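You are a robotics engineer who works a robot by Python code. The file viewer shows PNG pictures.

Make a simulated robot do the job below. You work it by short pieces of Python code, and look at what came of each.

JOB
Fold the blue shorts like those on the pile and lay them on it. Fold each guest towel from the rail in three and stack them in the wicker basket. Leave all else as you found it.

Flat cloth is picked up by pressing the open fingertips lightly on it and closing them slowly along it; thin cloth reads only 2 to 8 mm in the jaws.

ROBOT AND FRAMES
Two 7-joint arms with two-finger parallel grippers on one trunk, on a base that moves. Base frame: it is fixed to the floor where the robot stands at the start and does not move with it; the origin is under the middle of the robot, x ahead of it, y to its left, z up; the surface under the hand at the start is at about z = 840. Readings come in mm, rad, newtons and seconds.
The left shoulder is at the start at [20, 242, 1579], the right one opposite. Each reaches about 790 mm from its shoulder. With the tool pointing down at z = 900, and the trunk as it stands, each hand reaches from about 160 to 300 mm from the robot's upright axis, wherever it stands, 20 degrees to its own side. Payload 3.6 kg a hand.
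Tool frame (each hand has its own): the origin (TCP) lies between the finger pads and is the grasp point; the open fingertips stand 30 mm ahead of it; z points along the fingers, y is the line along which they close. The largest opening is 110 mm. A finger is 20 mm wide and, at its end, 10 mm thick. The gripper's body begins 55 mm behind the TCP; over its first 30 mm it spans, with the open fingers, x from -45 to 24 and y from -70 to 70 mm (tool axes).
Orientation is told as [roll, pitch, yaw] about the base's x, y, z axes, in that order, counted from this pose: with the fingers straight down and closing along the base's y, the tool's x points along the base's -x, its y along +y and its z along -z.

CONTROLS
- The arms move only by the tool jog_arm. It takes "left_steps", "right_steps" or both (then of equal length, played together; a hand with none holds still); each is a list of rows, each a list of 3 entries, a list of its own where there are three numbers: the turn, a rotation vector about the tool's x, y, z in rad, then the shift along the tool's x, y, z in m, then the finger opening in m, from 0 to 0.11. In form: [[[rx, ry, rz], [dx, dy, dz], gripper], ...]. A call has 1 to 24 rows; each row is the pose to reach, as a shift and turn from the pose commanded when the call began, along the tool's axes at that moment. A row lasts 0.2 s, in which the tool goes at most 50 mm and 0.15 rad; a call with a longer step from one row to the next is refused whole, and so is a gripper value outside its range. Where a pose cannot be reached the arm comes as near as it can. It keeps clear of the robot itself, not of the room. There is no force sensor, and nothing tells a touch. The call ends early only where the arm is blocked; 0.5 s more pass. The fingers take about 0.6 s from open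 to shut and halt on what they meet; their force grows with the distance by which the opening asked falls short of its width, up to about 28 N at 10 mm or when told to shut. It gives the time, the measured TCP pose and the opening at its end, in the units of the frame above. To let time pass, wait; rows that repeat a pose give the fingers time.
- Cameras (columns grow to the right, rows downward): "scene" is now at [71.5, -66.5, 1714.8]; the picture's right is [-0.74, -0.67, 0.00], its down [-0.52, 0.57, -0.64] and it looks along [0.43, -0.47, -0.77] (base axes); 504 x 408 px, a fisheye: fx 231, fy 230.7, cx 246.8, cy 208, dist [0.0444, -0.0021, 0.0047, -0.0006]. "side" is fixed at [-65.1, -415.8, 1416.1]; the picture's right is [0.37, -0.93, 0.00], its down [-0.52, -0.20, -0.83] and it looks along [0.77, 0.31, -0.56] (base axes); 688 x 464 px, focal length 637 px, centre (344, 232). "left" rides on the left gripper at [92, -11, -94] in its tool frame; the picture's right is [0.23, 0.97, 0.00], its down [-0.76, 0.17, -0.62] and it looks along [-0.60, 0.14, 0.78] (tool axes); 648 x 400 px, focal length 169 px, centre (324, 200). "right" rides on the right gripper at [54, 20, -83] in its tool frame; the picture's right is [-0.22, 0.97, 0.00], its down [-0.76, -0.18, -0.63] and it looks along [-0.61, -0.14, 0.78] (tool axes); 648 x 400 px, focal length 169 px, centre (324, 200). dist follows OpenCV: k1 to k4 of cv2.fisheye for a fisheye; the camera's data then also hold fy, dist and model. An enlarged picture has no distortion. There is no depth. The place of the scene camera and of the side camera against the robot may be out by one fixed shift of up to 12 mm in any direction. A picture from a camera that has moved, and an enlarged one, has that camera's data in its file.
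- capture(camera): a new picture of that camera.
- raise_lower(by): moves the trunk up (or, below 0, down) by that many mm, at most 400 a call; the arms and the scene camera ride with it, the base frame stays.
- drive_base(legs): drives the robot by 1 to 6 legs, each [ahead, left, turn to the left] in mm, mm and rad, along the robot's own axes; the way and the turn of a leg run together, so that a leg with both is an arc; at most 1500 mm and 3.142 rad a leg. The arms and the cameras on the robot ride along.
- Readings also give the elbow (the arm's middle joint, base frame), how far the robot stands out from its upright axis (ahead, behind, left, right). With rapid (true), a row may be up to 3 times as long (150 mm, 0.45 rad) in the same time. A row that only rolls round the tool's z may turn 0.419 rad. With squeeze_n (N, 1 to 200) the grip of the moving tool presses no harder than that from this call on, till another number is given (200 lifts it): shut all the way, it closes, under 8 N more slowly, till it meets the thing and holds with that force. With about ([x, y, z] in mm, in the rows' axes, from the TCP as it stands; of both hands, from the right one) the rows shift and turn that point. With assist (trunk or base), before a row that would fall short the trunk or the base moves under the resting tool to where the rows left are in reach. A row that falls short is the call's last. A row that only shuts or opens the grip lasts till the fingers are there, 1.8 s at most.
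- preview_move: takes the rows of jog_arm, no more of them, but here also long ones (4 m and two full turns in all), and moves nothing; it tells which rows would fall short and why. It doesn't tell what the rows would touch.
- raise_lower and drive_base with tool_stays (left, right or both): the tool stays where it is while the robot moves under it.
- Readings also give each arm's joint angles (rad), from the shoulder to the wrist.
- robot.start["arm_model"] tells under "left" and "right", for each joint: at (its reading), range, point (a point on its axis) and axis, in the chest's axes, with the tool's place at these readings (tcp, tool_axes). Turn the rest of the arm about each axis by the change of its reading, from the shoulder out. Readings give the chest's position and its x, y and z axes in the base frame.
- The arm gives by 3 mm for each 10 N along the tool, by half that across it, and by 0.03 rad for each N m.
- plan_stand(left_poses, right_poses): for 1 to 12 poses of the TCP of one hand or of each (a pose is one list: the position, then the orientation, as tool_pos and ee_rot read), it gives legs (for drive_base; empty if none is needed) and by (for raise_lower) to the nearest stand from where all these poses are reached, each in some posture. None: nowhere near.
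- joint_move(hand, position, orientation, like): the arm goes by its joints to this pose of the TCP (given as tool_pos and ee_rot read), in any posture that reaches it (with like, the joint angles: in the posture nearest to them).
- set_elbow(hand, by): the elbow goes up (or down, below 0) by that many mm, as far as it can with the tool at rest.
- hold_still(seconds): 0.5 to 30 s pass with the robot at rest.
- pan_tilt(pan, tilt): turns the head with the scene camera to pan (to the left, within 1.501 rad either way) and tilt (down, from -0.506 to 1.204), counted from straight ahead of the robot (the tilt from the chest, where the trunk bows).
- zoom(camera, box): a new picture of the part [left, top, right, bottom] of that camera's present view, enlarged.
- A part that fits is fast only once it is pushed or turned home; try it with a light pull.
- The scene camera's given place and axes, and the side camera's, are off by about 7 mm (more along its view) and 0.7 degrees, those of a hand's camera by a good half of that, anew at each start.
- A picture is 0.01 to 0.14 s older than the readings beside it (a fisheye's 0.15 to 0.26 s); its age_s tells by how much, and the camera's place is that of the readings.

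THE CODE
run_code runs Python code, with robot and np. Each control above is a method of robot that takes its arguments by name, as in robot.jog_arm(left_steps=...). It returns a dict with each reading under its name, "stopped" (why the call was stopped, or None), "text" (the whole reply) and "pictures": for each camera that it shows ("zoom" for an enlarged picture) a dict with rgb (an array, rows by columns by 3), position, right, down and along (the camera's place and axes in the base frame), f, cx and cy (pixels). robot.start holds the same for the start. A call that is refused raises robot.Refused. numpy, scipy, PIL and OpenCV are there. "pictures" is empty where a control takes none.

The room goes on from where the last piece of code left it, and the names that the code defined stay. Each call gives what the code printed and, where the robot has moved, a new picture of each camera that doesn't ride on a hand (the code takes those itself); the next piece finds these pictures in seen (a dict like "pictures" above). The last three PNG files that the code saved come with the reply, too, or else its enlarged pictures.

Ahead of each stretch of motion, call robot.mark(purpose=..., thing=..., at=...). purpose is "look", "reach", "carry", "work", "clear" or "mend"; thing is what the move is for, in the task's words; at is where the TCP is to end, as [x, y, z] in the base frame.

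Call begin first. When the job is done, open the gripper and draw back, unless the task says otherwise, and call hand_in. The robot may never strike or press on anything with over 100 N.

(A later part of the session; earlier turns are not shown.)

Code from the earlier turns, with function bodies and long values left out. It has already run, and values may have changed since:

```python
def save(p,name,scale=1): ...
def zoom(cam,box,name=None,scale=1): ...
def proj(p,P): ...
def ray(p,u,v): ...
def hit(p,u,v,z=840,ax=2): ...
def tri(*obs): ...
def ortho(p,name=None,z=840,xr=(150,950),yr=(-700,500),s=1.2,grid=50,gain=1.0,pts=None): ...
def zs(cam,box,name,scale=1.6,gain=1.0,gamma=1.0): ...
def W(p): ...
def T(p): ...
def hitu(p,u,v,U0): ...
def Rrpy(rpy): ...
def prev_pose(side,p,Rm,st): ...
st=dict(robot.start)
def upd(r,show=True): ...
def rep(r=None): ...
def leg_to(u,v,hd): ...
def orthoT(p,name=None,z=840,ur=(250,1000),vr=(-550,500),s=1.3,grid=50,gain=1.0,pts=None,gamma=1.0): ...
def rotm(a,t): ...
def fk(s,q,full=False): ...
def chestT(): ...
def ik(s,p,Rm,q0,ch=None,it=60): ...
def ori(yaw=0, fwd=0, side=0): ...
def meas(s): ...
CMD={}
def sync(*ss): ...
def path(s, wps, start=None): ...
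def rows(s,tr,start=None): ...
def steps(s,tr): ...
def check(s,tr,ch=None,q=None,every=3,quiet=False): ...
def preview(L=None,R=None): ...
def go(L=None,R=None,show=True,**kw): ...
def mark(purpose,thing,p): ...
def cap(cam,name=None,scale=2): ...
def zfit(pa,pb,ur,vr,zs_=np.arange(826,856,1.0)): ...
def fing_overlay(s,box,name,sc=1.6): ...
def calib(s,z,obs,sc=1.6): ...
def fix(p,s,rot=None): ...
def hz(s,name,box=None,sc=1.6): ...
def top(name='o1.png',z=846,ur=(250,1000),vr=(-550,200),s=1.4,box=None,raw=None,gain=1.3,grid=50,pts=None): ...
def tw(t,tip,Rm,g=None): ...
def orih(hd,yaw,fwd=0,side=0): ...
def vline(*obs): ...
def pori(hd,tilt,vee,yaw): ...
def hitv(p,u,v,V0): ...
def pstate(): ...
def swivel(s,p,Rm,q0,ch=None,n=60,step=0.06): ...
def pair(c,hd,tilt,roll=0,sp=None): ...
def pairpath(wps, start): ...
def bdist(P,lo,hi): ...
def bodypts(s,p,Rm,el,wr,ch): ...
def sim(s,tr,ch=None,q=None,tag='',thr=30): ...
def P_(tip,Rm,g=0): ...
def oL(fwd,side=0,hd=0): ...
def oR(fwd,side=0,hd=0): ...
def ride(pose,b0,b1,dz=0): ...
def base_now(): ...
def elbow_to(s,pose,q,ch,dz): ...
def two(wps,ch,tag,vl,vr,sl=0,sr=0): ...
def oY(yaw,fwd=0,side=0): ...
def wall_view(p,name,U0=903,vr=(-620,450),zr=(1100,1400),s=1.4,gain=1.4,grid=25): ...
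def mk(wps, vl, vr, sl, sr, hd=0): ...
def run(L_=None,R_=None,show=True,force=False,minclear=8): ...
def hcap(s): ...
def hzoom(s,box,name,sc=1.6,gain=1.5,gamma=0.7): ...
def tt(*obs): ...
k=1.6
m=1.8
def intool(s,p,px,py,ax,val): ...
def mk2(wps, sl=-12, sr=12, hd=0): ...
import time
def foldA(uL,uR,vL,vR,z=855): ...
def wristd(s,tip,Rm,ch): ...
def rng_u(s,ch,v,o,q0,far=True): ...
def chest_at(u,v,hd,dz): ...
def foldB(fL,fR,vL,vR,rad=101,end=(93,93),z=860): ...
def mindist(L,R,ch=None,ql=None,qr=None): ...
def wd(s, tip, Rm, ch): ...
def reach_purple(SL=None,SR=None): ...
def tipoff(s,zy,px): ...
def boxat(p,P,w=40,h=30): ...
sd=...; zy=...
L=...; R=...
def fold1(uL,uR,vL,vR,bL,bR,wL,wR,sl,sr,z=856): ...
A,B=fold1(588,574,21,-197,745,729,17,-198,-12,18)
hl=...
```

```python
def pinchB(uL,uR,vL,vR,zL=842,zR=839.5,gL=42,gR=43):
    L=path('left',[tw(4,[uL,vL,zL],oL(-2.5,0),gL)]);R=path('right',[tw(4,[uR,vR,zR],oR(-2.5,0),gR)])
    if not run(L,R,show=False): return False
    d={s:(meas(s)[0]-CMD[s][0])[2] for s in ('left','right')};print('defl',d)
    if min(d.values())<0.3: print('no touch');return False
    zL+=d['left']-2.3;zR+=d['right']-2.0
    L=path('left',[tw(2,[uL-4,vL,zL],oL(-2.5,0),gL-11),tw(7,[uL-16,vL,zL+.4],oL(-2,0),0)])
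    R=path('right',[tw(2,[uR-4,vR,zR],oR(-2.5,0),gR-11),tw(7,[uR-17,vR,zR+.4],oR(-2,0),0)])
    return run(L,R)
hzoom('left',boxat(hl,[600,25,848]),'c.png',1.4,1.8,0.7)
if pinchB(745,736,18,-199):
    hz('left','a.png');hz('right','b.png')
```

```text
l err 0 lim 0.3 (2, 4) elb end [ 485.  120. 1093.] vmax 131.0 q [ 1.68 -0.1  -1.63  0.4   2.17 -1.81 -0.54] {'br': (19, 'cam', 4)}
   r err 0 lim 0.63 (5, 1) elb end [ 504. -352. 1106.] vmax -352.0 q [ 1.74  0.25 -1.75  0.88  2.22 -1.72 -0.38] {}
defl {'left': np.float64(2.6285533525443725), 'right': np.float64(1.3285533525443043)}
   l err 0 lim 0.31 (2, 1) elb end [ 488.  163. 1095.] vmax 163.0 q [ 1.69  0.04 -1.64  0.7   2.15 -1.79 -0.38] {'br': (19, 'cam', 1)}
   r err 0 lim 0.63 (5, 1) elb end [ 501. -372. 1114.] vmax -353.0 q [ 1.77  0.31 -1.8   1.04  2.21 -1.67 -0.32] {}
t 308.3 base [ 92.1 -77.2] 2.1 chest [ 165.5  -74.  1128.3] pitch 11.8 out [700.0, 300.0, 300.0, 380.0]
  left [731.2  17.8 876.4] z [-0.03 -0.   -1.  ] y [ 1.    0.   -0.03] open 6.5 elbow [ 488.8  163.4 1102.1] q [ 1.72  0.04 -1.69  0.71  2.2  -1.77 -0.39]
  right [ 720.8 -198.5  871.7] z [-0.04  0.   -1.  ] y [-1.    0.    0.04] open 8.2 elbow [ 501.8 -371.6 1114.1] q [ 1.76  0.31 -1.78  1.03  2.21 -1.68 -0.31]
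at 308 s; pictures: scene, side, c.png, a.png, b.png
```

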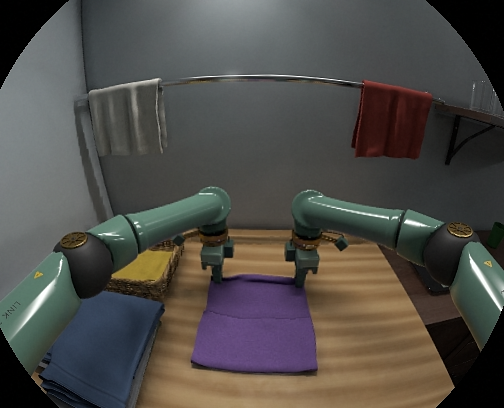

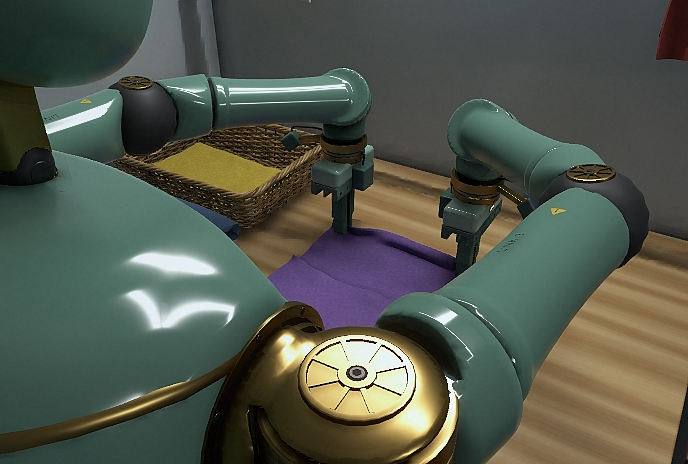

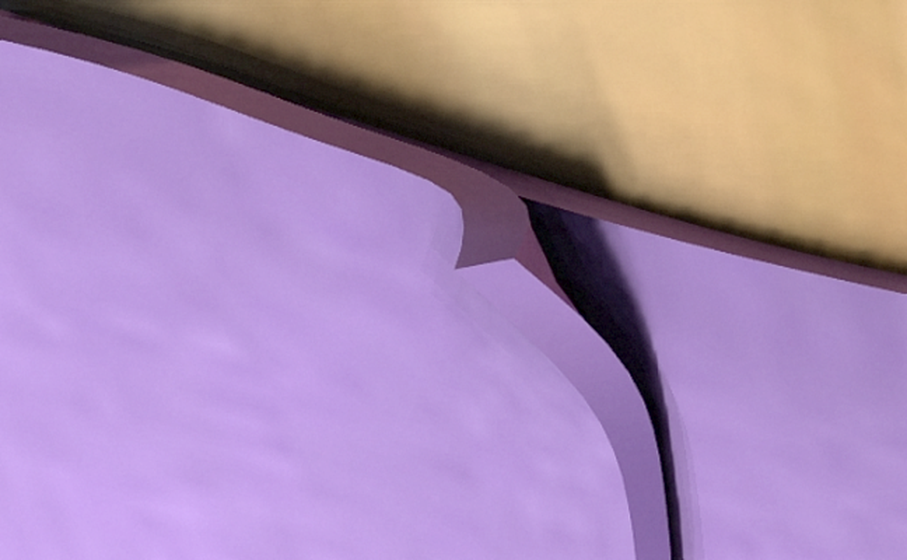

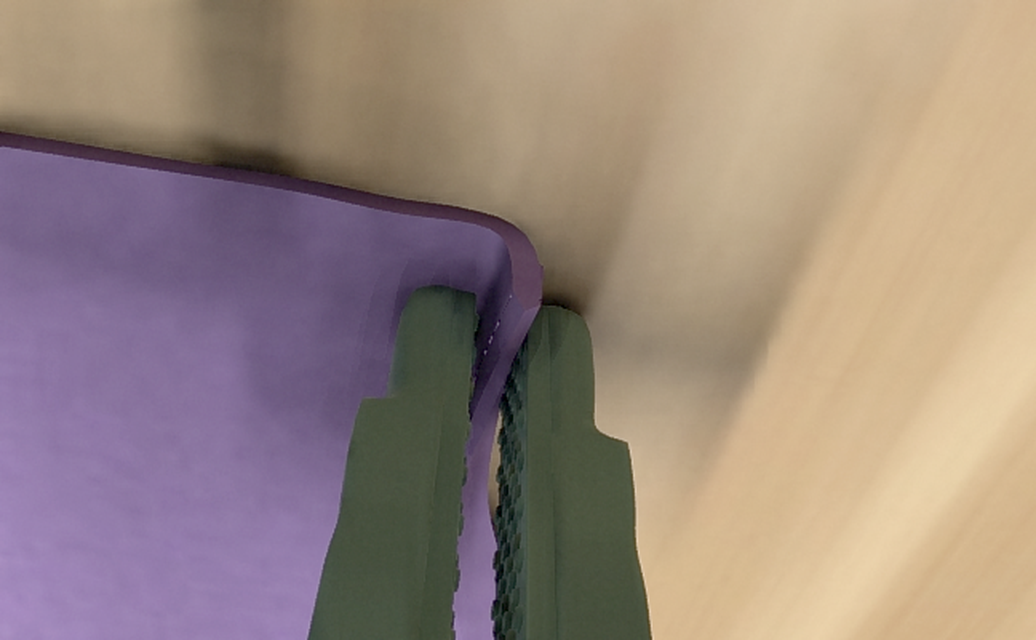

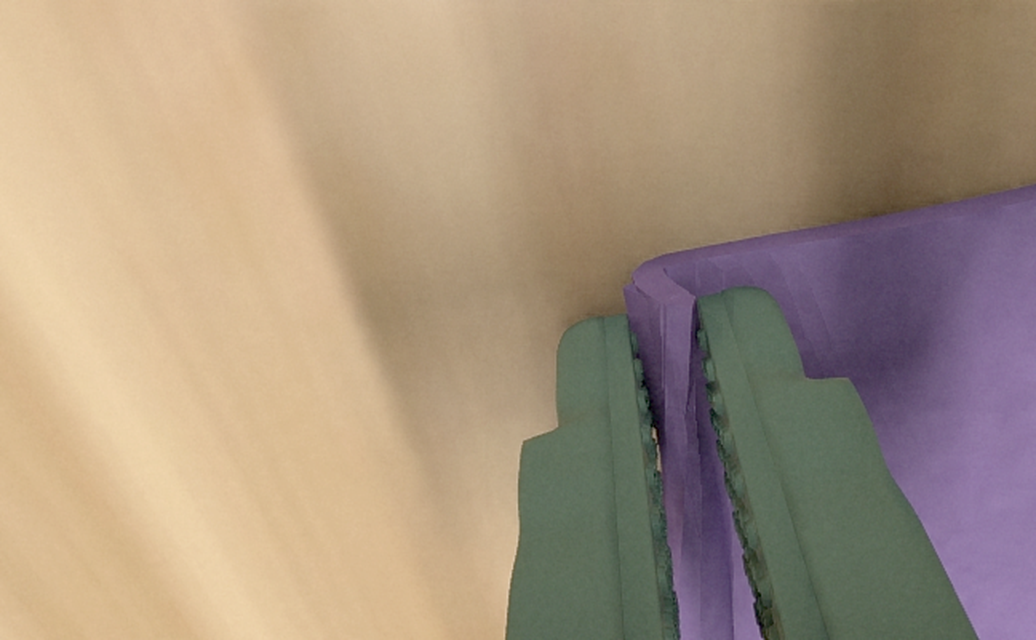

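```python
def sweepB(z=860):
    out=[]
    for s,o,dz in (('left',oL,0),('right',oR,-2)):
        t0=CMD[s][0]+30*CMD[s][1][:,2];u,v=t0[:2]
        out.append(path(s,[tw(2,[u-6,v,z+dz],o(16,0),20),tw(6,[u-40,v+1,z+dz],o(6,0),24),tw(10,[u-67,v+2,z+dz+6],o(0,0),24)]))
    return out
L,R=foldB(617,610,24,-192,112,(100,99),861)
mark('work','purple guest towel',L[-1][0])
if run(L,R,show=False):
    print(st['left_opening'],st['right_opening']);hz('left','a.png')
    L,R=sweepB(861)
    if run(L,R):
        hz('right','b.png');zt=top('c.png',850,(420,740),(-300,130),2.4,gain=1.7)
```

```text
l err 0 lim 0.22 (4, 15) elb end [ 459.  303. 1139.] vmax 307.0 q [ 1.86  0.5  -1.88  2.29  1.58 -1.69  0.78] {}
   r err 0 lim 0.11 (4, 15) elb end [ 466. -465. 1153.] vmax -376.0 q [ 1.92  0.62 -1.97  2.4   1.54 -1.66  0.83] {}
4.3 4.2
   l err 0 lim 0.24 (4, 1) elb end [ 456.  307. 1158.] vmax 307.0 q [ 1.92  0.51 -1.86  2.26  2.   -1.58  0.59] {}
   r err 0 lim 0.13 (4, 1) elb end [ 464. -465. 1174.] vmax -463.0 q [ 2.    0.62 -1.96  2.36  1.95 -1.5   0.61] {}
t 314.0 base [ 92.1 -77.2] 2.1 chest [ 165.8  -74.1 1128.3] pitch 11.9 out [440.0, 300.0, 440.0, 470.0]
  left [449.7  26.4 897.4] z [ 0. -0. -1.] y [ 1. -0.  0.] open 24.3 elbow [ 455.7  308.  1156.9] q [ 1.92  0.52 -1.85  2.26  2.   -1.58  0.6 ]
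  right [ 443.6 -189.7  894.8] z [ 0. -0. -1.] y [-1.  0. -0.] open 24.1 elbow [ 464.6 -465.  1172. ] q [ 2.    0.62 -1.95  2.37  1.96 -1.51  0.63]
at 314 s; pictures: scene, side, a.png, b.png, c.png
```

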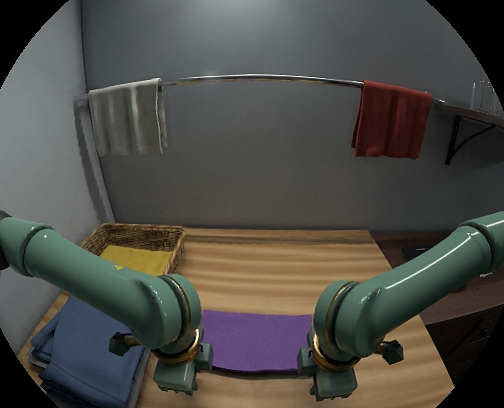

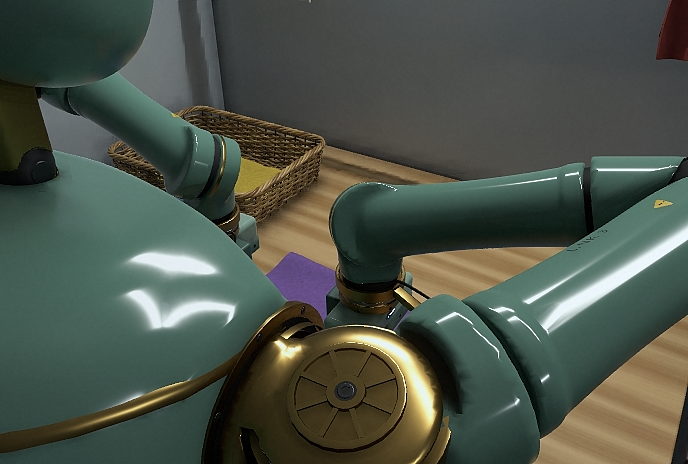

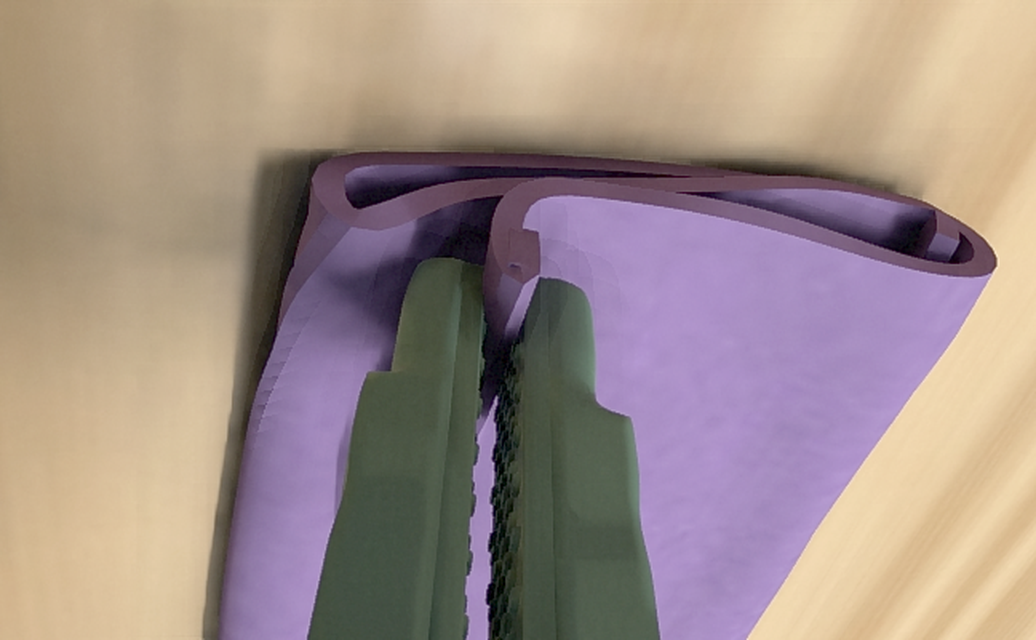

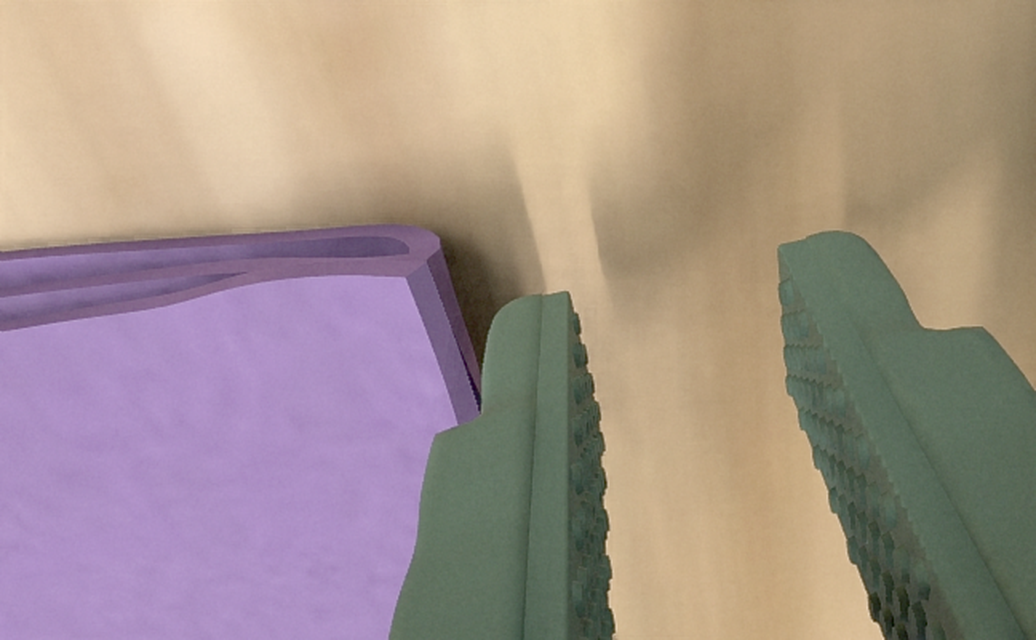

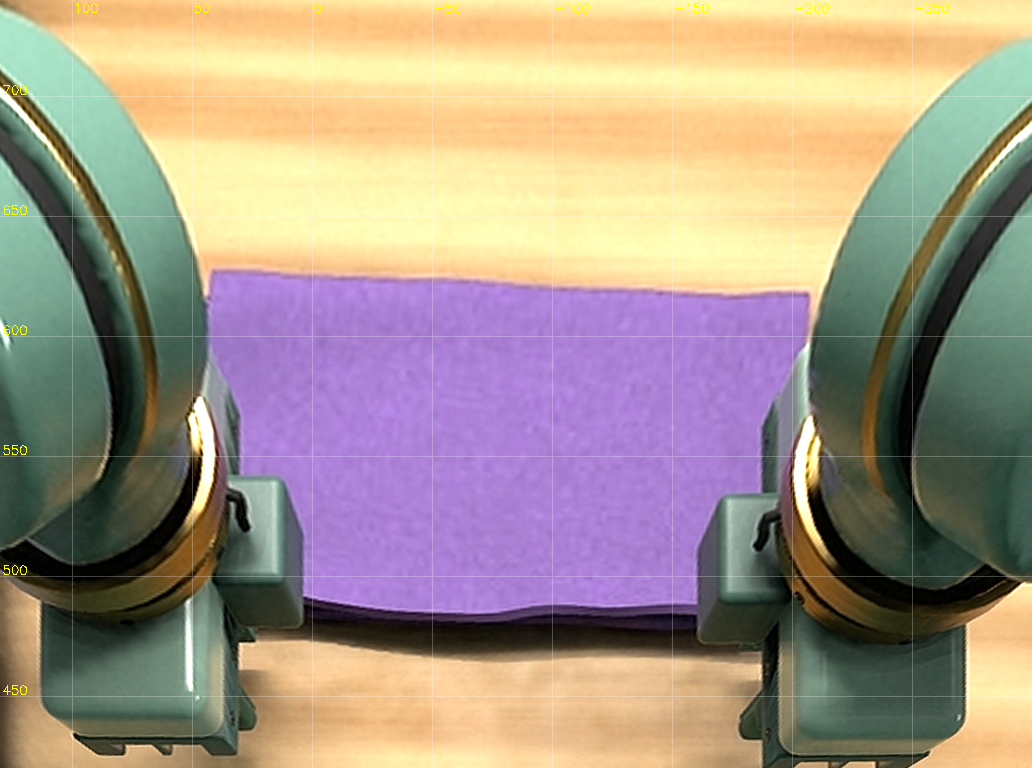

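```python
def to_edge(u,v,yaw,vr_park):
    t0=CMD['left'][0]+30*CMD['left'][1][:,2];r0=CMD['right'][0]+30*CMD['right'][1][:,2]
    L=path('left',[tw(4,[t0[0]+10,t0[1]-24,908],ori(-72,0,0),28),tw(10,[t0[0]*.3+u*.7,t0[1]*.35+v*.65,918],ori(-33,0,4),40),tw(17,[u,v,882],ori(yaw,0,11),48)])
    R=path('right',[tw(4,[r0[0]+20,r0[1]-23,918],oR(5,2),24),tw(11,[r0[0]+135,r0[1]*.33+vr_park*.67,1000],oR(35,6),30),tw(17,[690,vr_park,1060],oR(60,8),36)])
    return L,R
L,R=to_edge(548,-189,-2,-425)
md=mindist(L,R);print(md);ql=sim('left',L);sim('right',R)
if md[0]>30:
    mark('reach','purple guest towel',L[-1][0])
    if run(L,R):
        hl=hcap('left');orthoT(hl,'a.png',848,(440,680),(-280,70),3.0,25,1.4);hz('left','b.png');zt=top('c.png',850,(420,740),(-300,130),2.4,gain=1.7)
```

```text
(65, 1, 'box', 'box')
   l err 0 lim 0.02 (2, 17) elb end [ 458.   36. 1164.] vmax 305.0 q [ 1.95 -0.38 -1.91  1.07  2.44 -1.8   1.88] {}
   r err 0 lim 0.05 (4, 8) elb end [ 264. -619. 1140.] vmax -470.0 q [ 2.13  1.46 -1.79  2.13  1.24 -0.94 -0.44] {}
   l err 0 lim 0.02 (2, 17) elb end [ 458.   36. 1164.] vmax 305.0 q [ 1.95 -0.38 -1.91  1.07  2.44 -1.8   1.88] {}
   r err 0 lim 0.05 (4, 8) elb end [ 264. -619. 1140.] vmax -470.0 q [ 2.13  1.46 -1.79  2.13  1.24 -0.94 -0.44] {}
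t 318.2 base [ 92.1 -77.2] 2.1 chest [ 166.3  -74.5 1128.2] pitch 11.9 out [600.0, 300.0, 310.0, 620.0]
  left [ 547.5 -195.5  911.5] z [ 0.    0.19 -0.98] y [0.04 0.98 0.19] open 47.2 elbow [ 457.3   34.7 1165.2] q [ 1.96 -0.39 -1.91  1.07  2.44 -1.8   1.88]
  right [ 664.1 -429.5 1074.3] z [ 0.86  0.14 -0.5 ] y [-0.5  -0.   -0.87] open 35.5 elbow [ 264.4 -620.1 1139. ] q [ 2.09  1.46 -1.75  2.14  1.24 -0.95 -0.44]
at 318 s; pictures: scene, side, a.png, b.png, c.png
```

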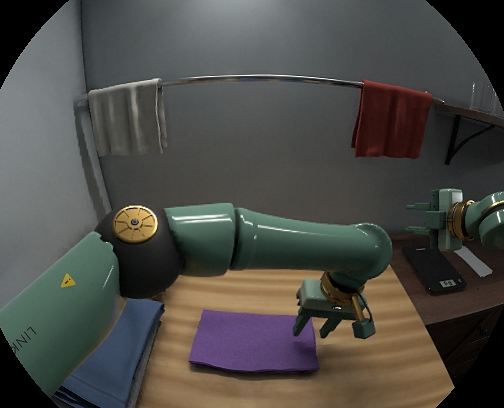

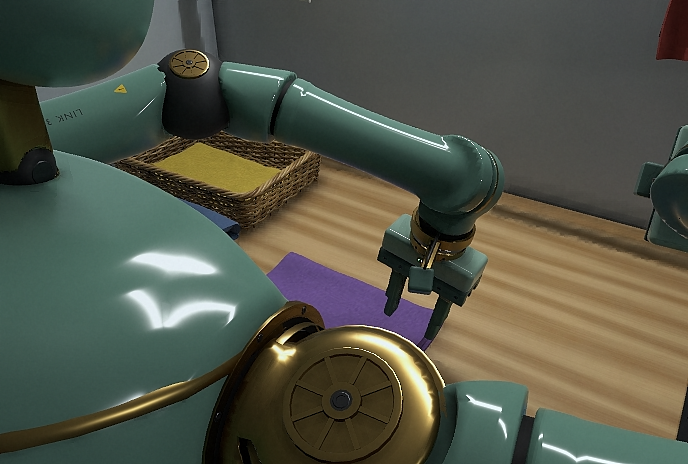

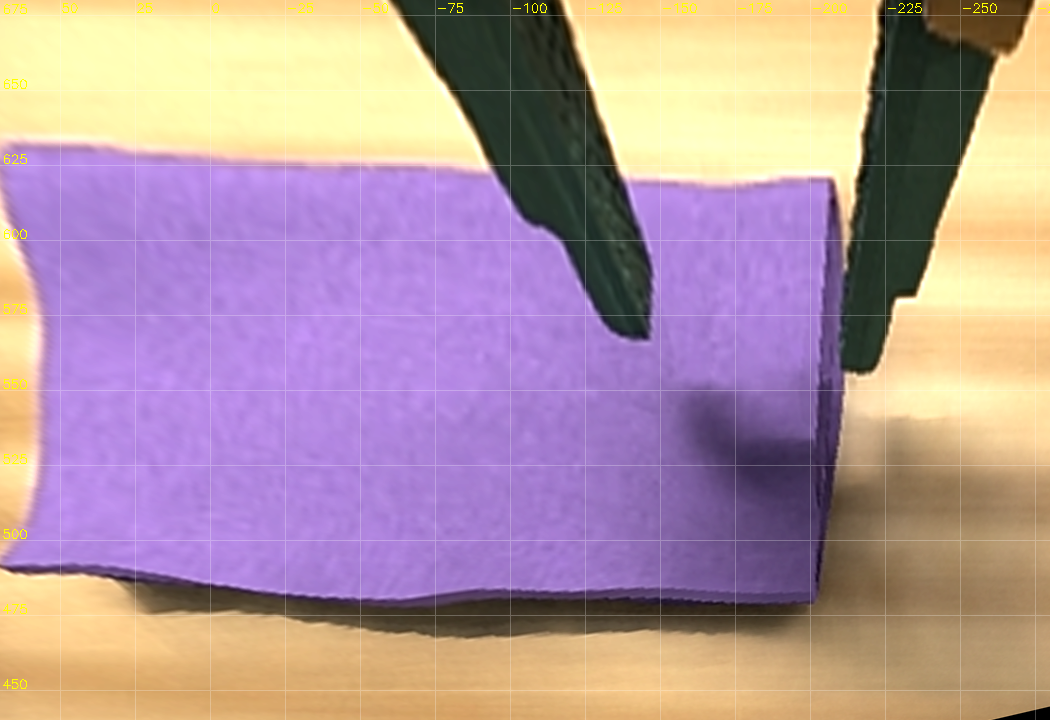

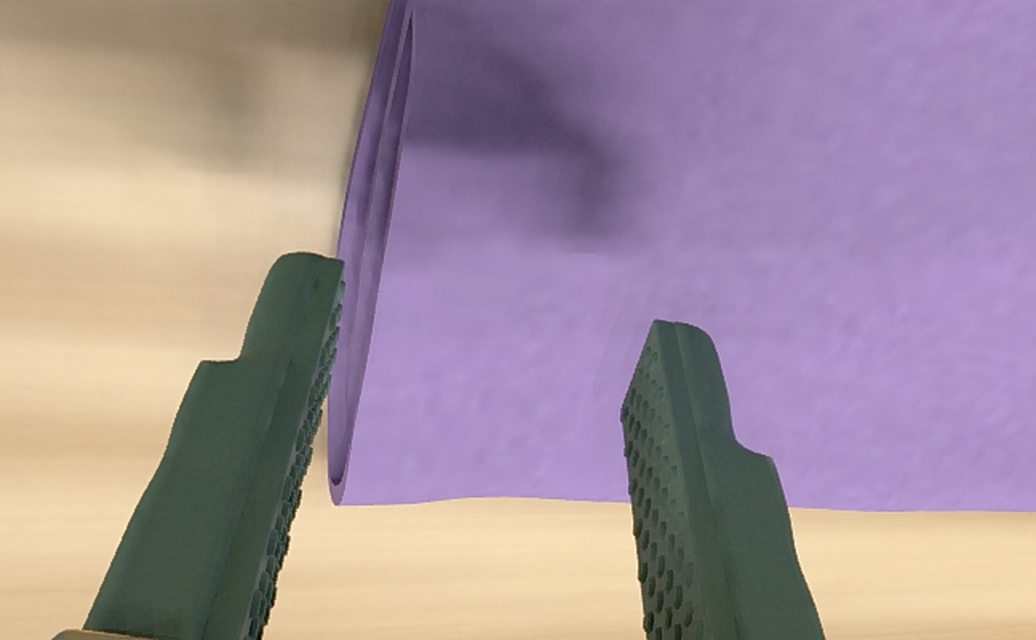

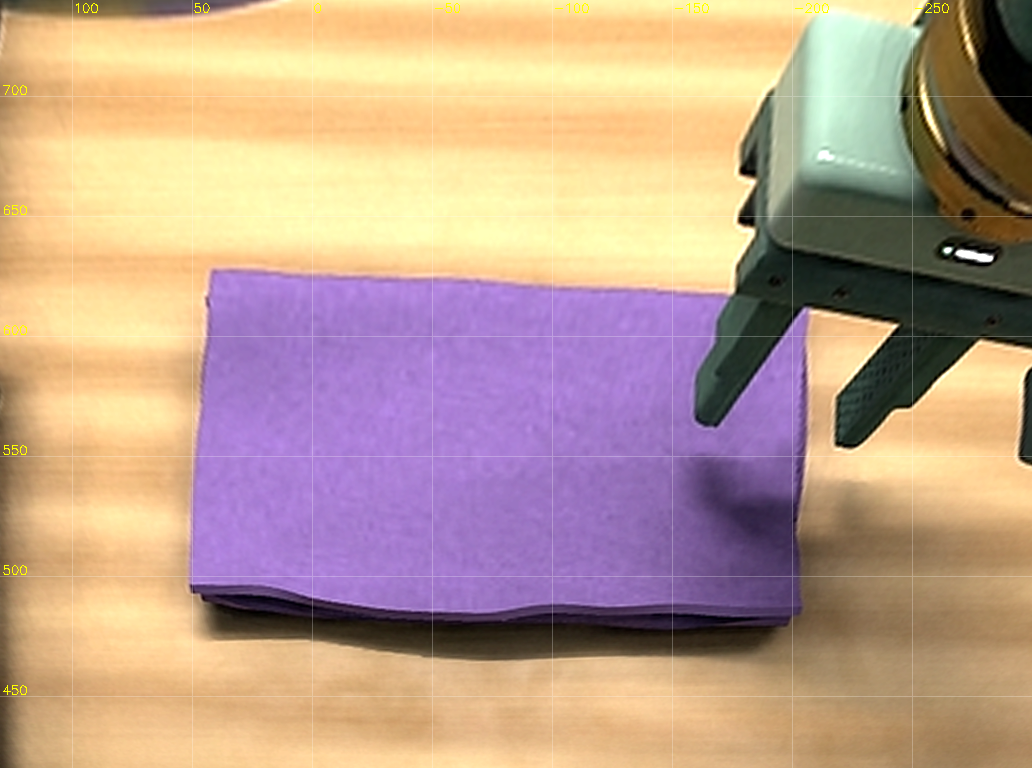

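```python
def pinchP(u,v,yaw,z=847,sd=11.5):
    L=path('left',[tw(4,[u,v,z],ori(yaw,0,sd),48)])
    if not run(L,show=False): return False
    d=(meas('left')[0]-CMD['left'][0])[2];print('defl',d);hz('left','c.png')
    if d<0.3: return False
    z+=d-2.4;du=-np.sin(np.radians(yaw))
    L=path('left',[tw(2,[u+6*du,v+6,z-.5],ori(yaw,0,sd),34),tw(5,[u+14*du,v+14,z+1.2],ori(yaw,0,sd-1),12),tw(7,[u+16*du,v+16,z+3],ori(yaw,0,sd-1.5),0)])
    return run(L)
if pinchP(546,-192,-2.5):
    hz('left','a.png');zt=top('b.png',850,(420,740),(-300,130),2.4,gain=1.7)
```

```text
l err 0 lim 0.02 (2, 1) elb end [ 461.   35. 1118.] vmax 36.0 q [ 1.78 -0.38 -1.81  1.03  2.27 -1.9   1.94] {}
defl 1.3022588613753214
   l err 0 lim 0.02 (2, 1) elb end [ 469.   55. 1137.] vmax 55.0 q [ 1.85 -0.31 -1.88  1.15  2.3  -1.77  1.9 ] {}
t 321.1 base [ 92.1 -77.2] 2.1 chest [ 166.   -74.5 1127.7] pitch 11.9 out [600.0, 300.0, 310.0, 620.0]
  left [ 546.3 -182.   879.6] z [-0.    0.17 -0.98] y [0.05 0.98 0.17] open 9.2 elbow [ 470.1   58.  1128.9] q [ 1.82 -0.3  -1.83  1.15  2.27 -1.83  1.93]
  right [ 663.6 -429.3 1074.7] z [ 0.86  0.14 -0.5 ] y [-0.5  -0.   -0.87] open 35.5 elbow [ 264.3 -620.  1137.9] q [ 2.1   1.46 -1.75  2.14  1.24 -0.95 -0.44]
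at 321 s; pictures: scene, side, c.png, a.png, b.png
```

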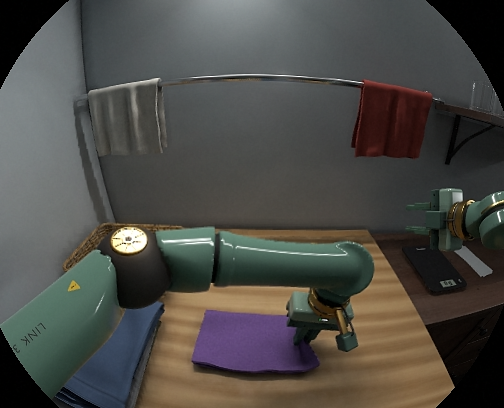

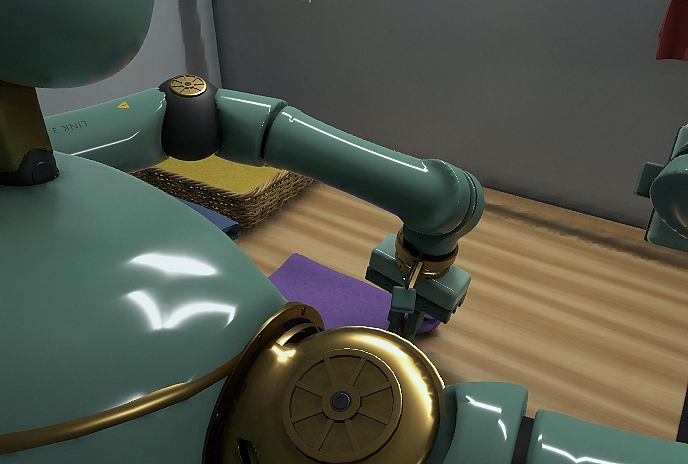

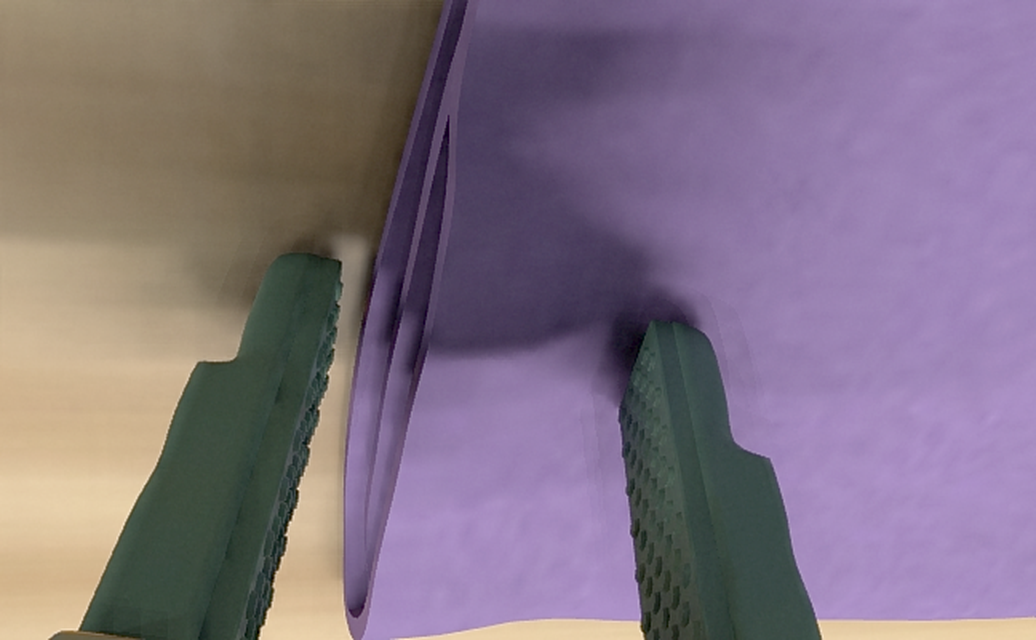

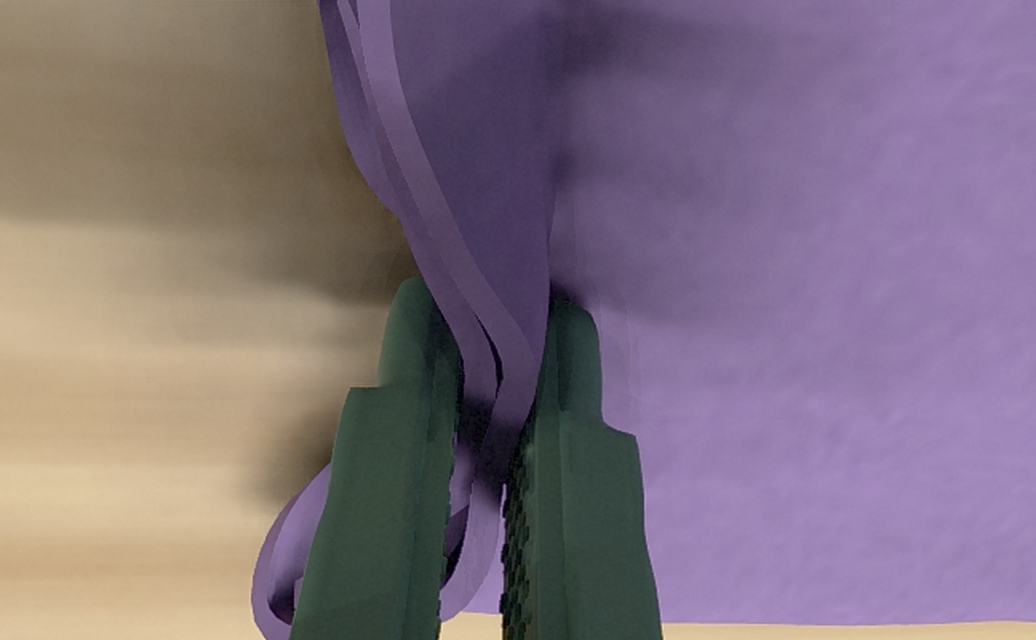

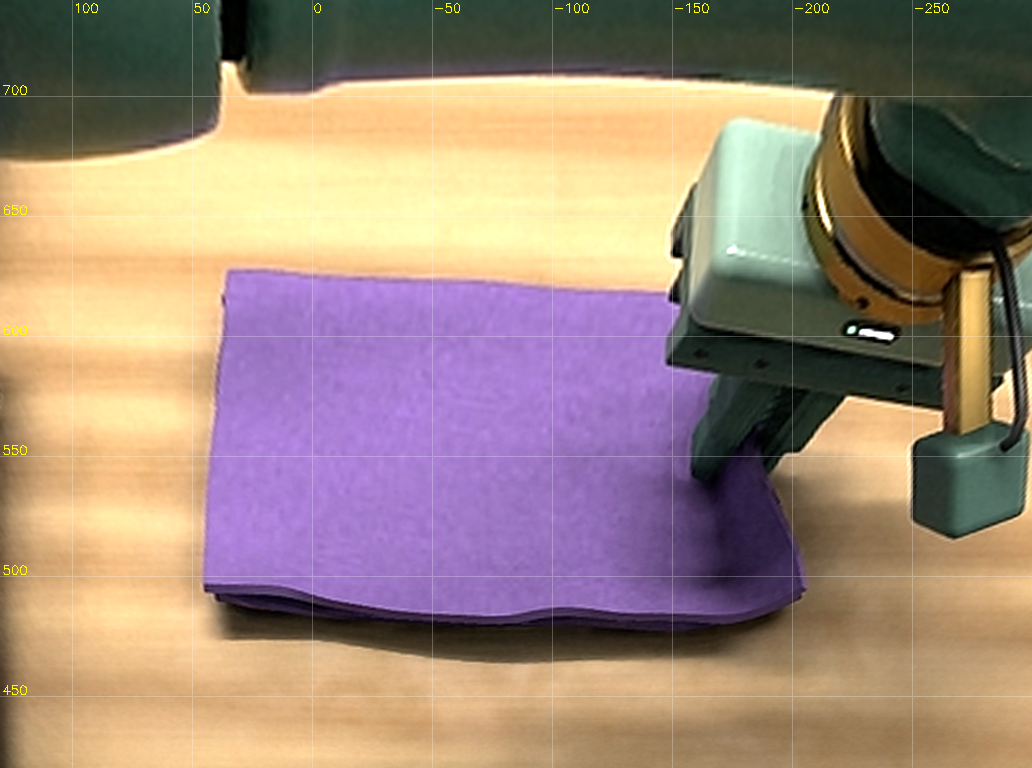

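```python
def carry(zend=1110,uend=748,vend=372):
    t0=CMD['left'][0]+30*CMD['left'][1][:,2];u,v=t0[:2]
    return path('left',[tw(5,[u+7,v+27,935],ori(-2,0,9),0),tw(11,[u+40,v+118,1078],ori(-2,4,7),0),tw(16,[680,(v+118+215)/2-10,1165],ori(-1,6,18),0),tw(20,[742,225,1172],ori(0,6,33),0),tw(26,[uend,vend,zend],ori(0,4,40),0)])
L=carry();sim('left',L);print(steps('left',L));check('left',L)
print(robot.preview_move(left_steps=rows('left',L[2:]))['text'])
```

```text
l err 0 lim 0.03 (5, 15) elb end [ 450.  261. 1247.] vmax 261.0 q [ 2.26  0.34 -2.25  0.7   2.23 -2.06  0.85] {}
(np.float64(44.8), np.float64(0.077))
   l 3 [ 550. -169.  923.] err 0.0 0.0 elb [ 474.   75. 1159.] q [ 1.92 -0.25 -1.79  1.23  2.36 -1.87  1.96]
   l 6 [ 556. -144.  986.] err 0.0 0.0 elb [ 475.  104. 1198.] q [ 2.04 -0.15 -1.72  1.31  2.48 -1.96  1.99]
   l 9 [ 570.  -99. 1062.] err 0.0 0.0 elb [ 468.  150. 1239.] q [ 2.16  0.   -1.65  1.39  2.59 -2.08  2.  ]
   l 12 [ 597.  -42. 1129.] err 0.0 0.0 elb [ 453.  188. 1270.] q [ 2.27  0.13 -1.62  1.34  2.72 -2.23  1.95]
   l 15 [ 658.   31. 1187.] err 0.0 0.0 elb [ 440.  177. 1294.] q [ 2.37  0.09 -1.78  0.99  2.83 -2.45  1.73]
   l 18 [ 715.  134. 1196.] err 0.1 0.0 elb [ 447.  169. 1283.] q [ 2.35  0.06 -1.99  0.67  2.71 -2.48  1.37]
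   l 21 [ 741.  239. 1193.] err 0.0 0.0 elb [ 453.  191. 1269.] q [ 2.31  0.12 -2.18  0.54  2.5  -2.31  1.02]
   l 24 [ 746.  323. 1156.] err 0.0 0.0 elb [ 450.  243. 1257.] q [ 2.29  0.28 -2.24  0.67  2.3  -2.13  0.89]
   l 26 [ 746.  353. 1133.] err 0.2 0.0 elb [ 450.  261. 1247.] q [ 2.26  0.34 -2.25  0.7   2.23 -2.06  0.85]
every row is in reach
at 321 s; pictures: scene, side
```

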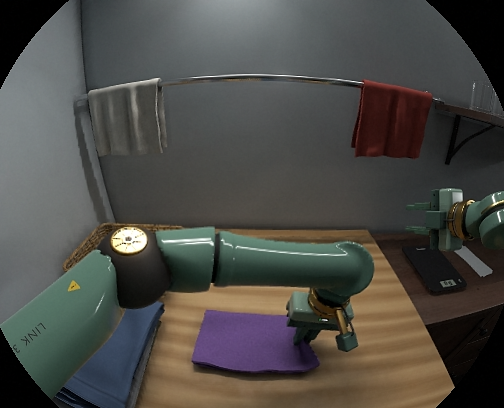

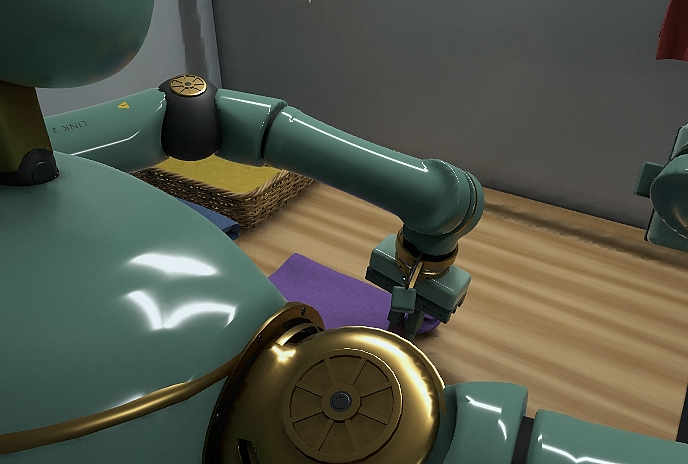

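```python
def carry(zend=1110,uend=748,vend=372):
    t0=CMD['left'][0]+30*CMD['left'][1][:,2];u,v=t0[:2]
    return path('left',[tw(4,[u+7,v+24,928],ori(-2,0,9),0),tw(9,[u+40,v+118,1078],ori(-2,4,7),0),tw(14,[680,(v+118+215)/2-10,1165],ori(-1,7,17),0),tw(18,[742,225,1172],ori(0,6,33),0),tw(24,[uend,vend,zend],ori(0,4,40),0)])
L=carry();mark('carry','purple guest towel',[753,200,925])
if run(L):
    time.sleep(2)
    hl=hcap('left');save(hl,'a.png',2);zy=zs('scene',[30,130,200,320],'b.png',1.8,1.9,0.7);zd=zs('side',[90,0,340,240],'c.png',1.6,1.9,0.7)
```

```text
l err 0 lim 0.06 (5, 13) elb end [ 450.  263. 1244.] vmax 263.0 q [ 2.24  0.35 -2.21  0.7   2.2  -2.08  0.86] {}
t 326.3 base [ 92.1 -77.2] 2.1 chest [ 166.6  -74.1 1127.4] pitch 11.9 out [710.0, 300.0, 440.0, 620.0]
  left [ 746.1  352.9 1133.2] z [ 0.05  0.64 -0.76] y [-0.04  0.77  0.64] open 8.2 elbow [ 456.   275.6 1217.9] q [ 2.12  0.41 -1.78  0.71  1.96 -2.31  0.96]
  right [ 664.1 -429.1 1074.5] z [ 0.86  0.14 -0.5 ] y [-0.5  -0.   -0.87] open 35.5 elbow [ 264.3 -620.  1137.9] q [ 2.1   1.46 -1.75  2.14  1.24 -0.95 -0.44]
at 327 s; pictures: scene, side, a.png, b.png, c.png
```

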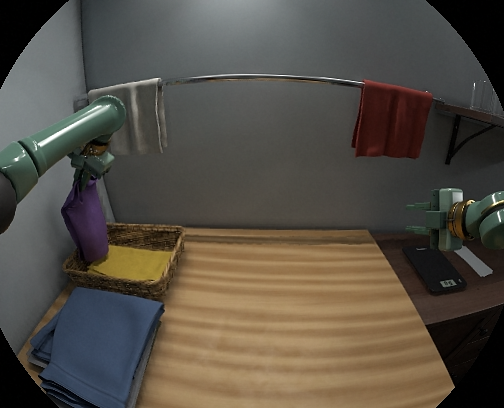

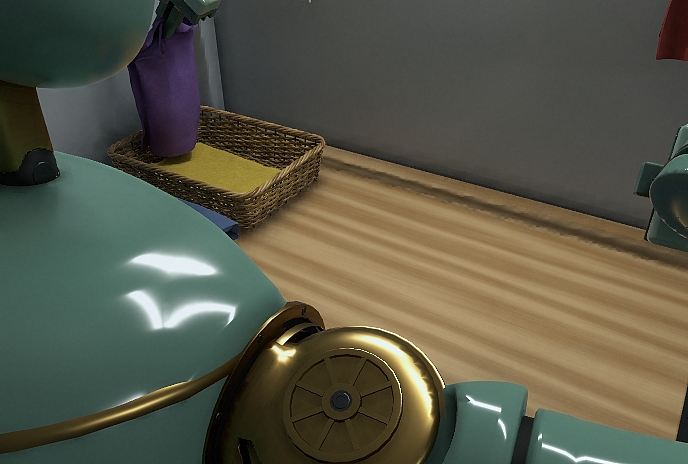

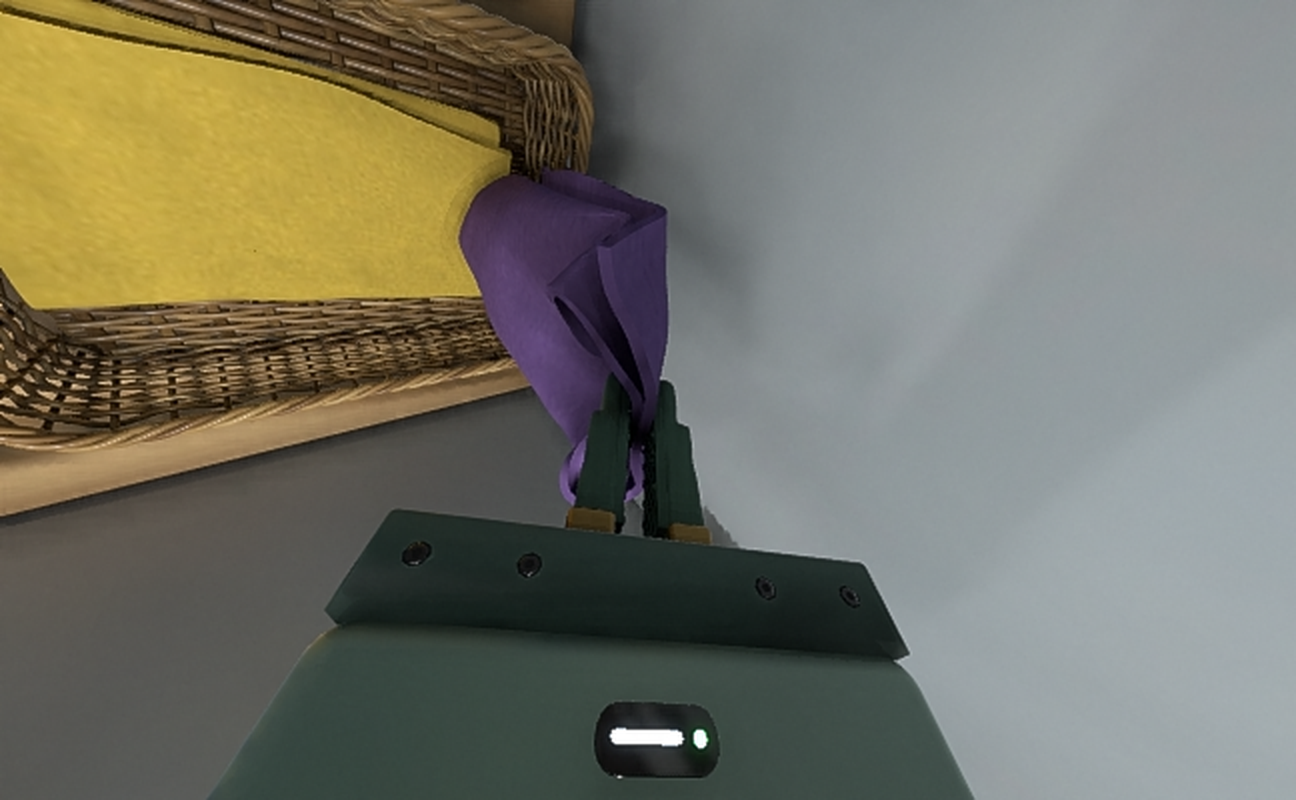

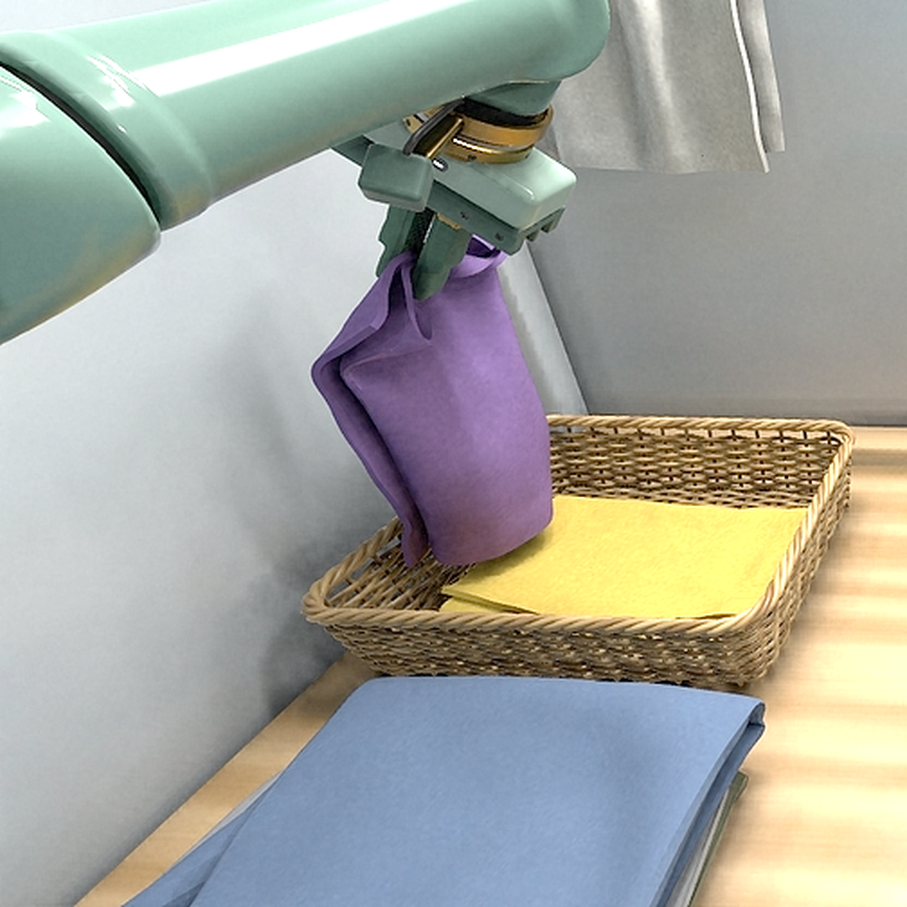

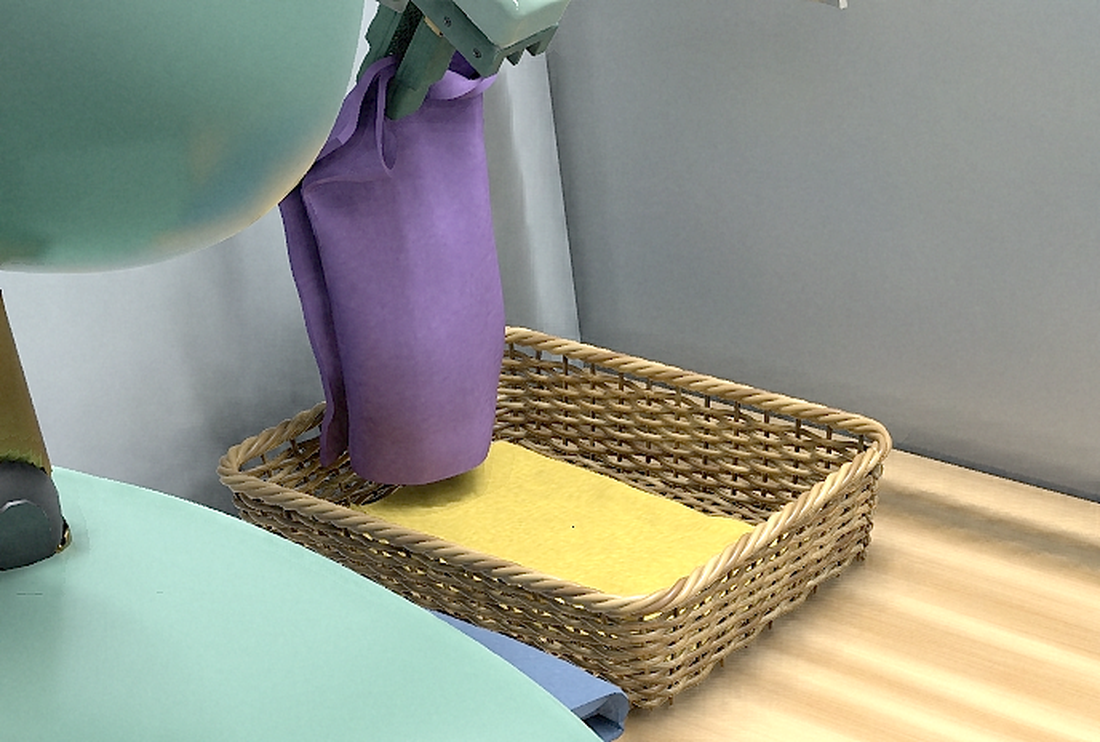

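```python
print('B corner',tt((zy,409/m,566/m),(zd,323/k,466/k)),tt((zy,409/m,566/m),(hl,545/2,172/2)))
print('near fold',tt((zy,440/m,562/m),(hl,512/2,178/2)),tt((zd,355/k,476/k),(hl,512/2,178/2)))
print('middle',tt((zy,545/m,528/m),(hl,461/2,240/2)),tt((zd,482/k,466/k),(hl,461/2,240/2)))
print('yellow corner',tt((zy,443/m,590/m),(hl,511/2,152/2)))
```

```text
B corner (array([692.9, 412.8, 907.1]), [0.6, 0.6]) (array([712.4, 435.9, 887.7]), [1.4, 1.4])
near fold (array([717.2, 410.3, 889.9]), [4.7, 4.7]) (array([717.4, 409.1, 891.2]), [3.9, 3.9])
middle (array([771.8, 372.1, 876.1]), [2.4, 2.4]) (array([771. , 367.2, 885.2]), [1.2, 1.2])
yellow corner (array([707.3, 415.1, 868.3]), [0.1, 0.1])
at 327 s; pictures: none, as the robot has not moved
```

```python
L=path('left',[tw(3,[742,395,1102],ori(0,5,32),0),tw(5,[742,391,1087],ori(0,4,30),0),tw(9,[746,335,1035],ori(0,3,28),0),tw(14,[750,256,958],ori(0,1,26),0),tw(19,[752,204,895],ori(0,0,22),0)])
if run(L):
    hl=hcap('left');save(hl,'a.png',2);zs('scene',[50,200,200,320],'b.png',1.8,1.9,0.7);orthoT(hl,'c.png',874,(600,900),(110,480),2.5,25,1.7)
```

```text
l err 0 lim 0.57 (6, 1) elb end [ 485.  231. 1120.] vmax 303.0 q [ 1.78  0.26 -1.69  0.78  2.01 -2.06  1.18] {'br': (27, 'body', 19)}
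t 331.1 base [ 92.1 -77.2] 2.1 chest [ 166.7  -74.1 1127.4] pitch 11.9 out [720.0, 300.0, 360.0, 620.0]
  left [752.3 193.5 922.4] z [ 0.    0.37 -0.93] y [-0.    0.93  0.37] open 8.1 elbow [ 483.6  231.6 1121.9] q [ 1.78  0.26 -1.7   0.79  2.01 -2.04  1.18]
  right [ 664.1 -429.1 1074.4] z [ 0.86  0.14 -0.5 ] y [-0.5  -0.   -0.87] open 35.5 elbow [ 264.3 -620.  1137.9] q [ 2.1   1.46 -1.75  2.14  1.24 -0.95 -0.44]
at 331 s; pictures: scene, side, a.png, b.png, c.png
```

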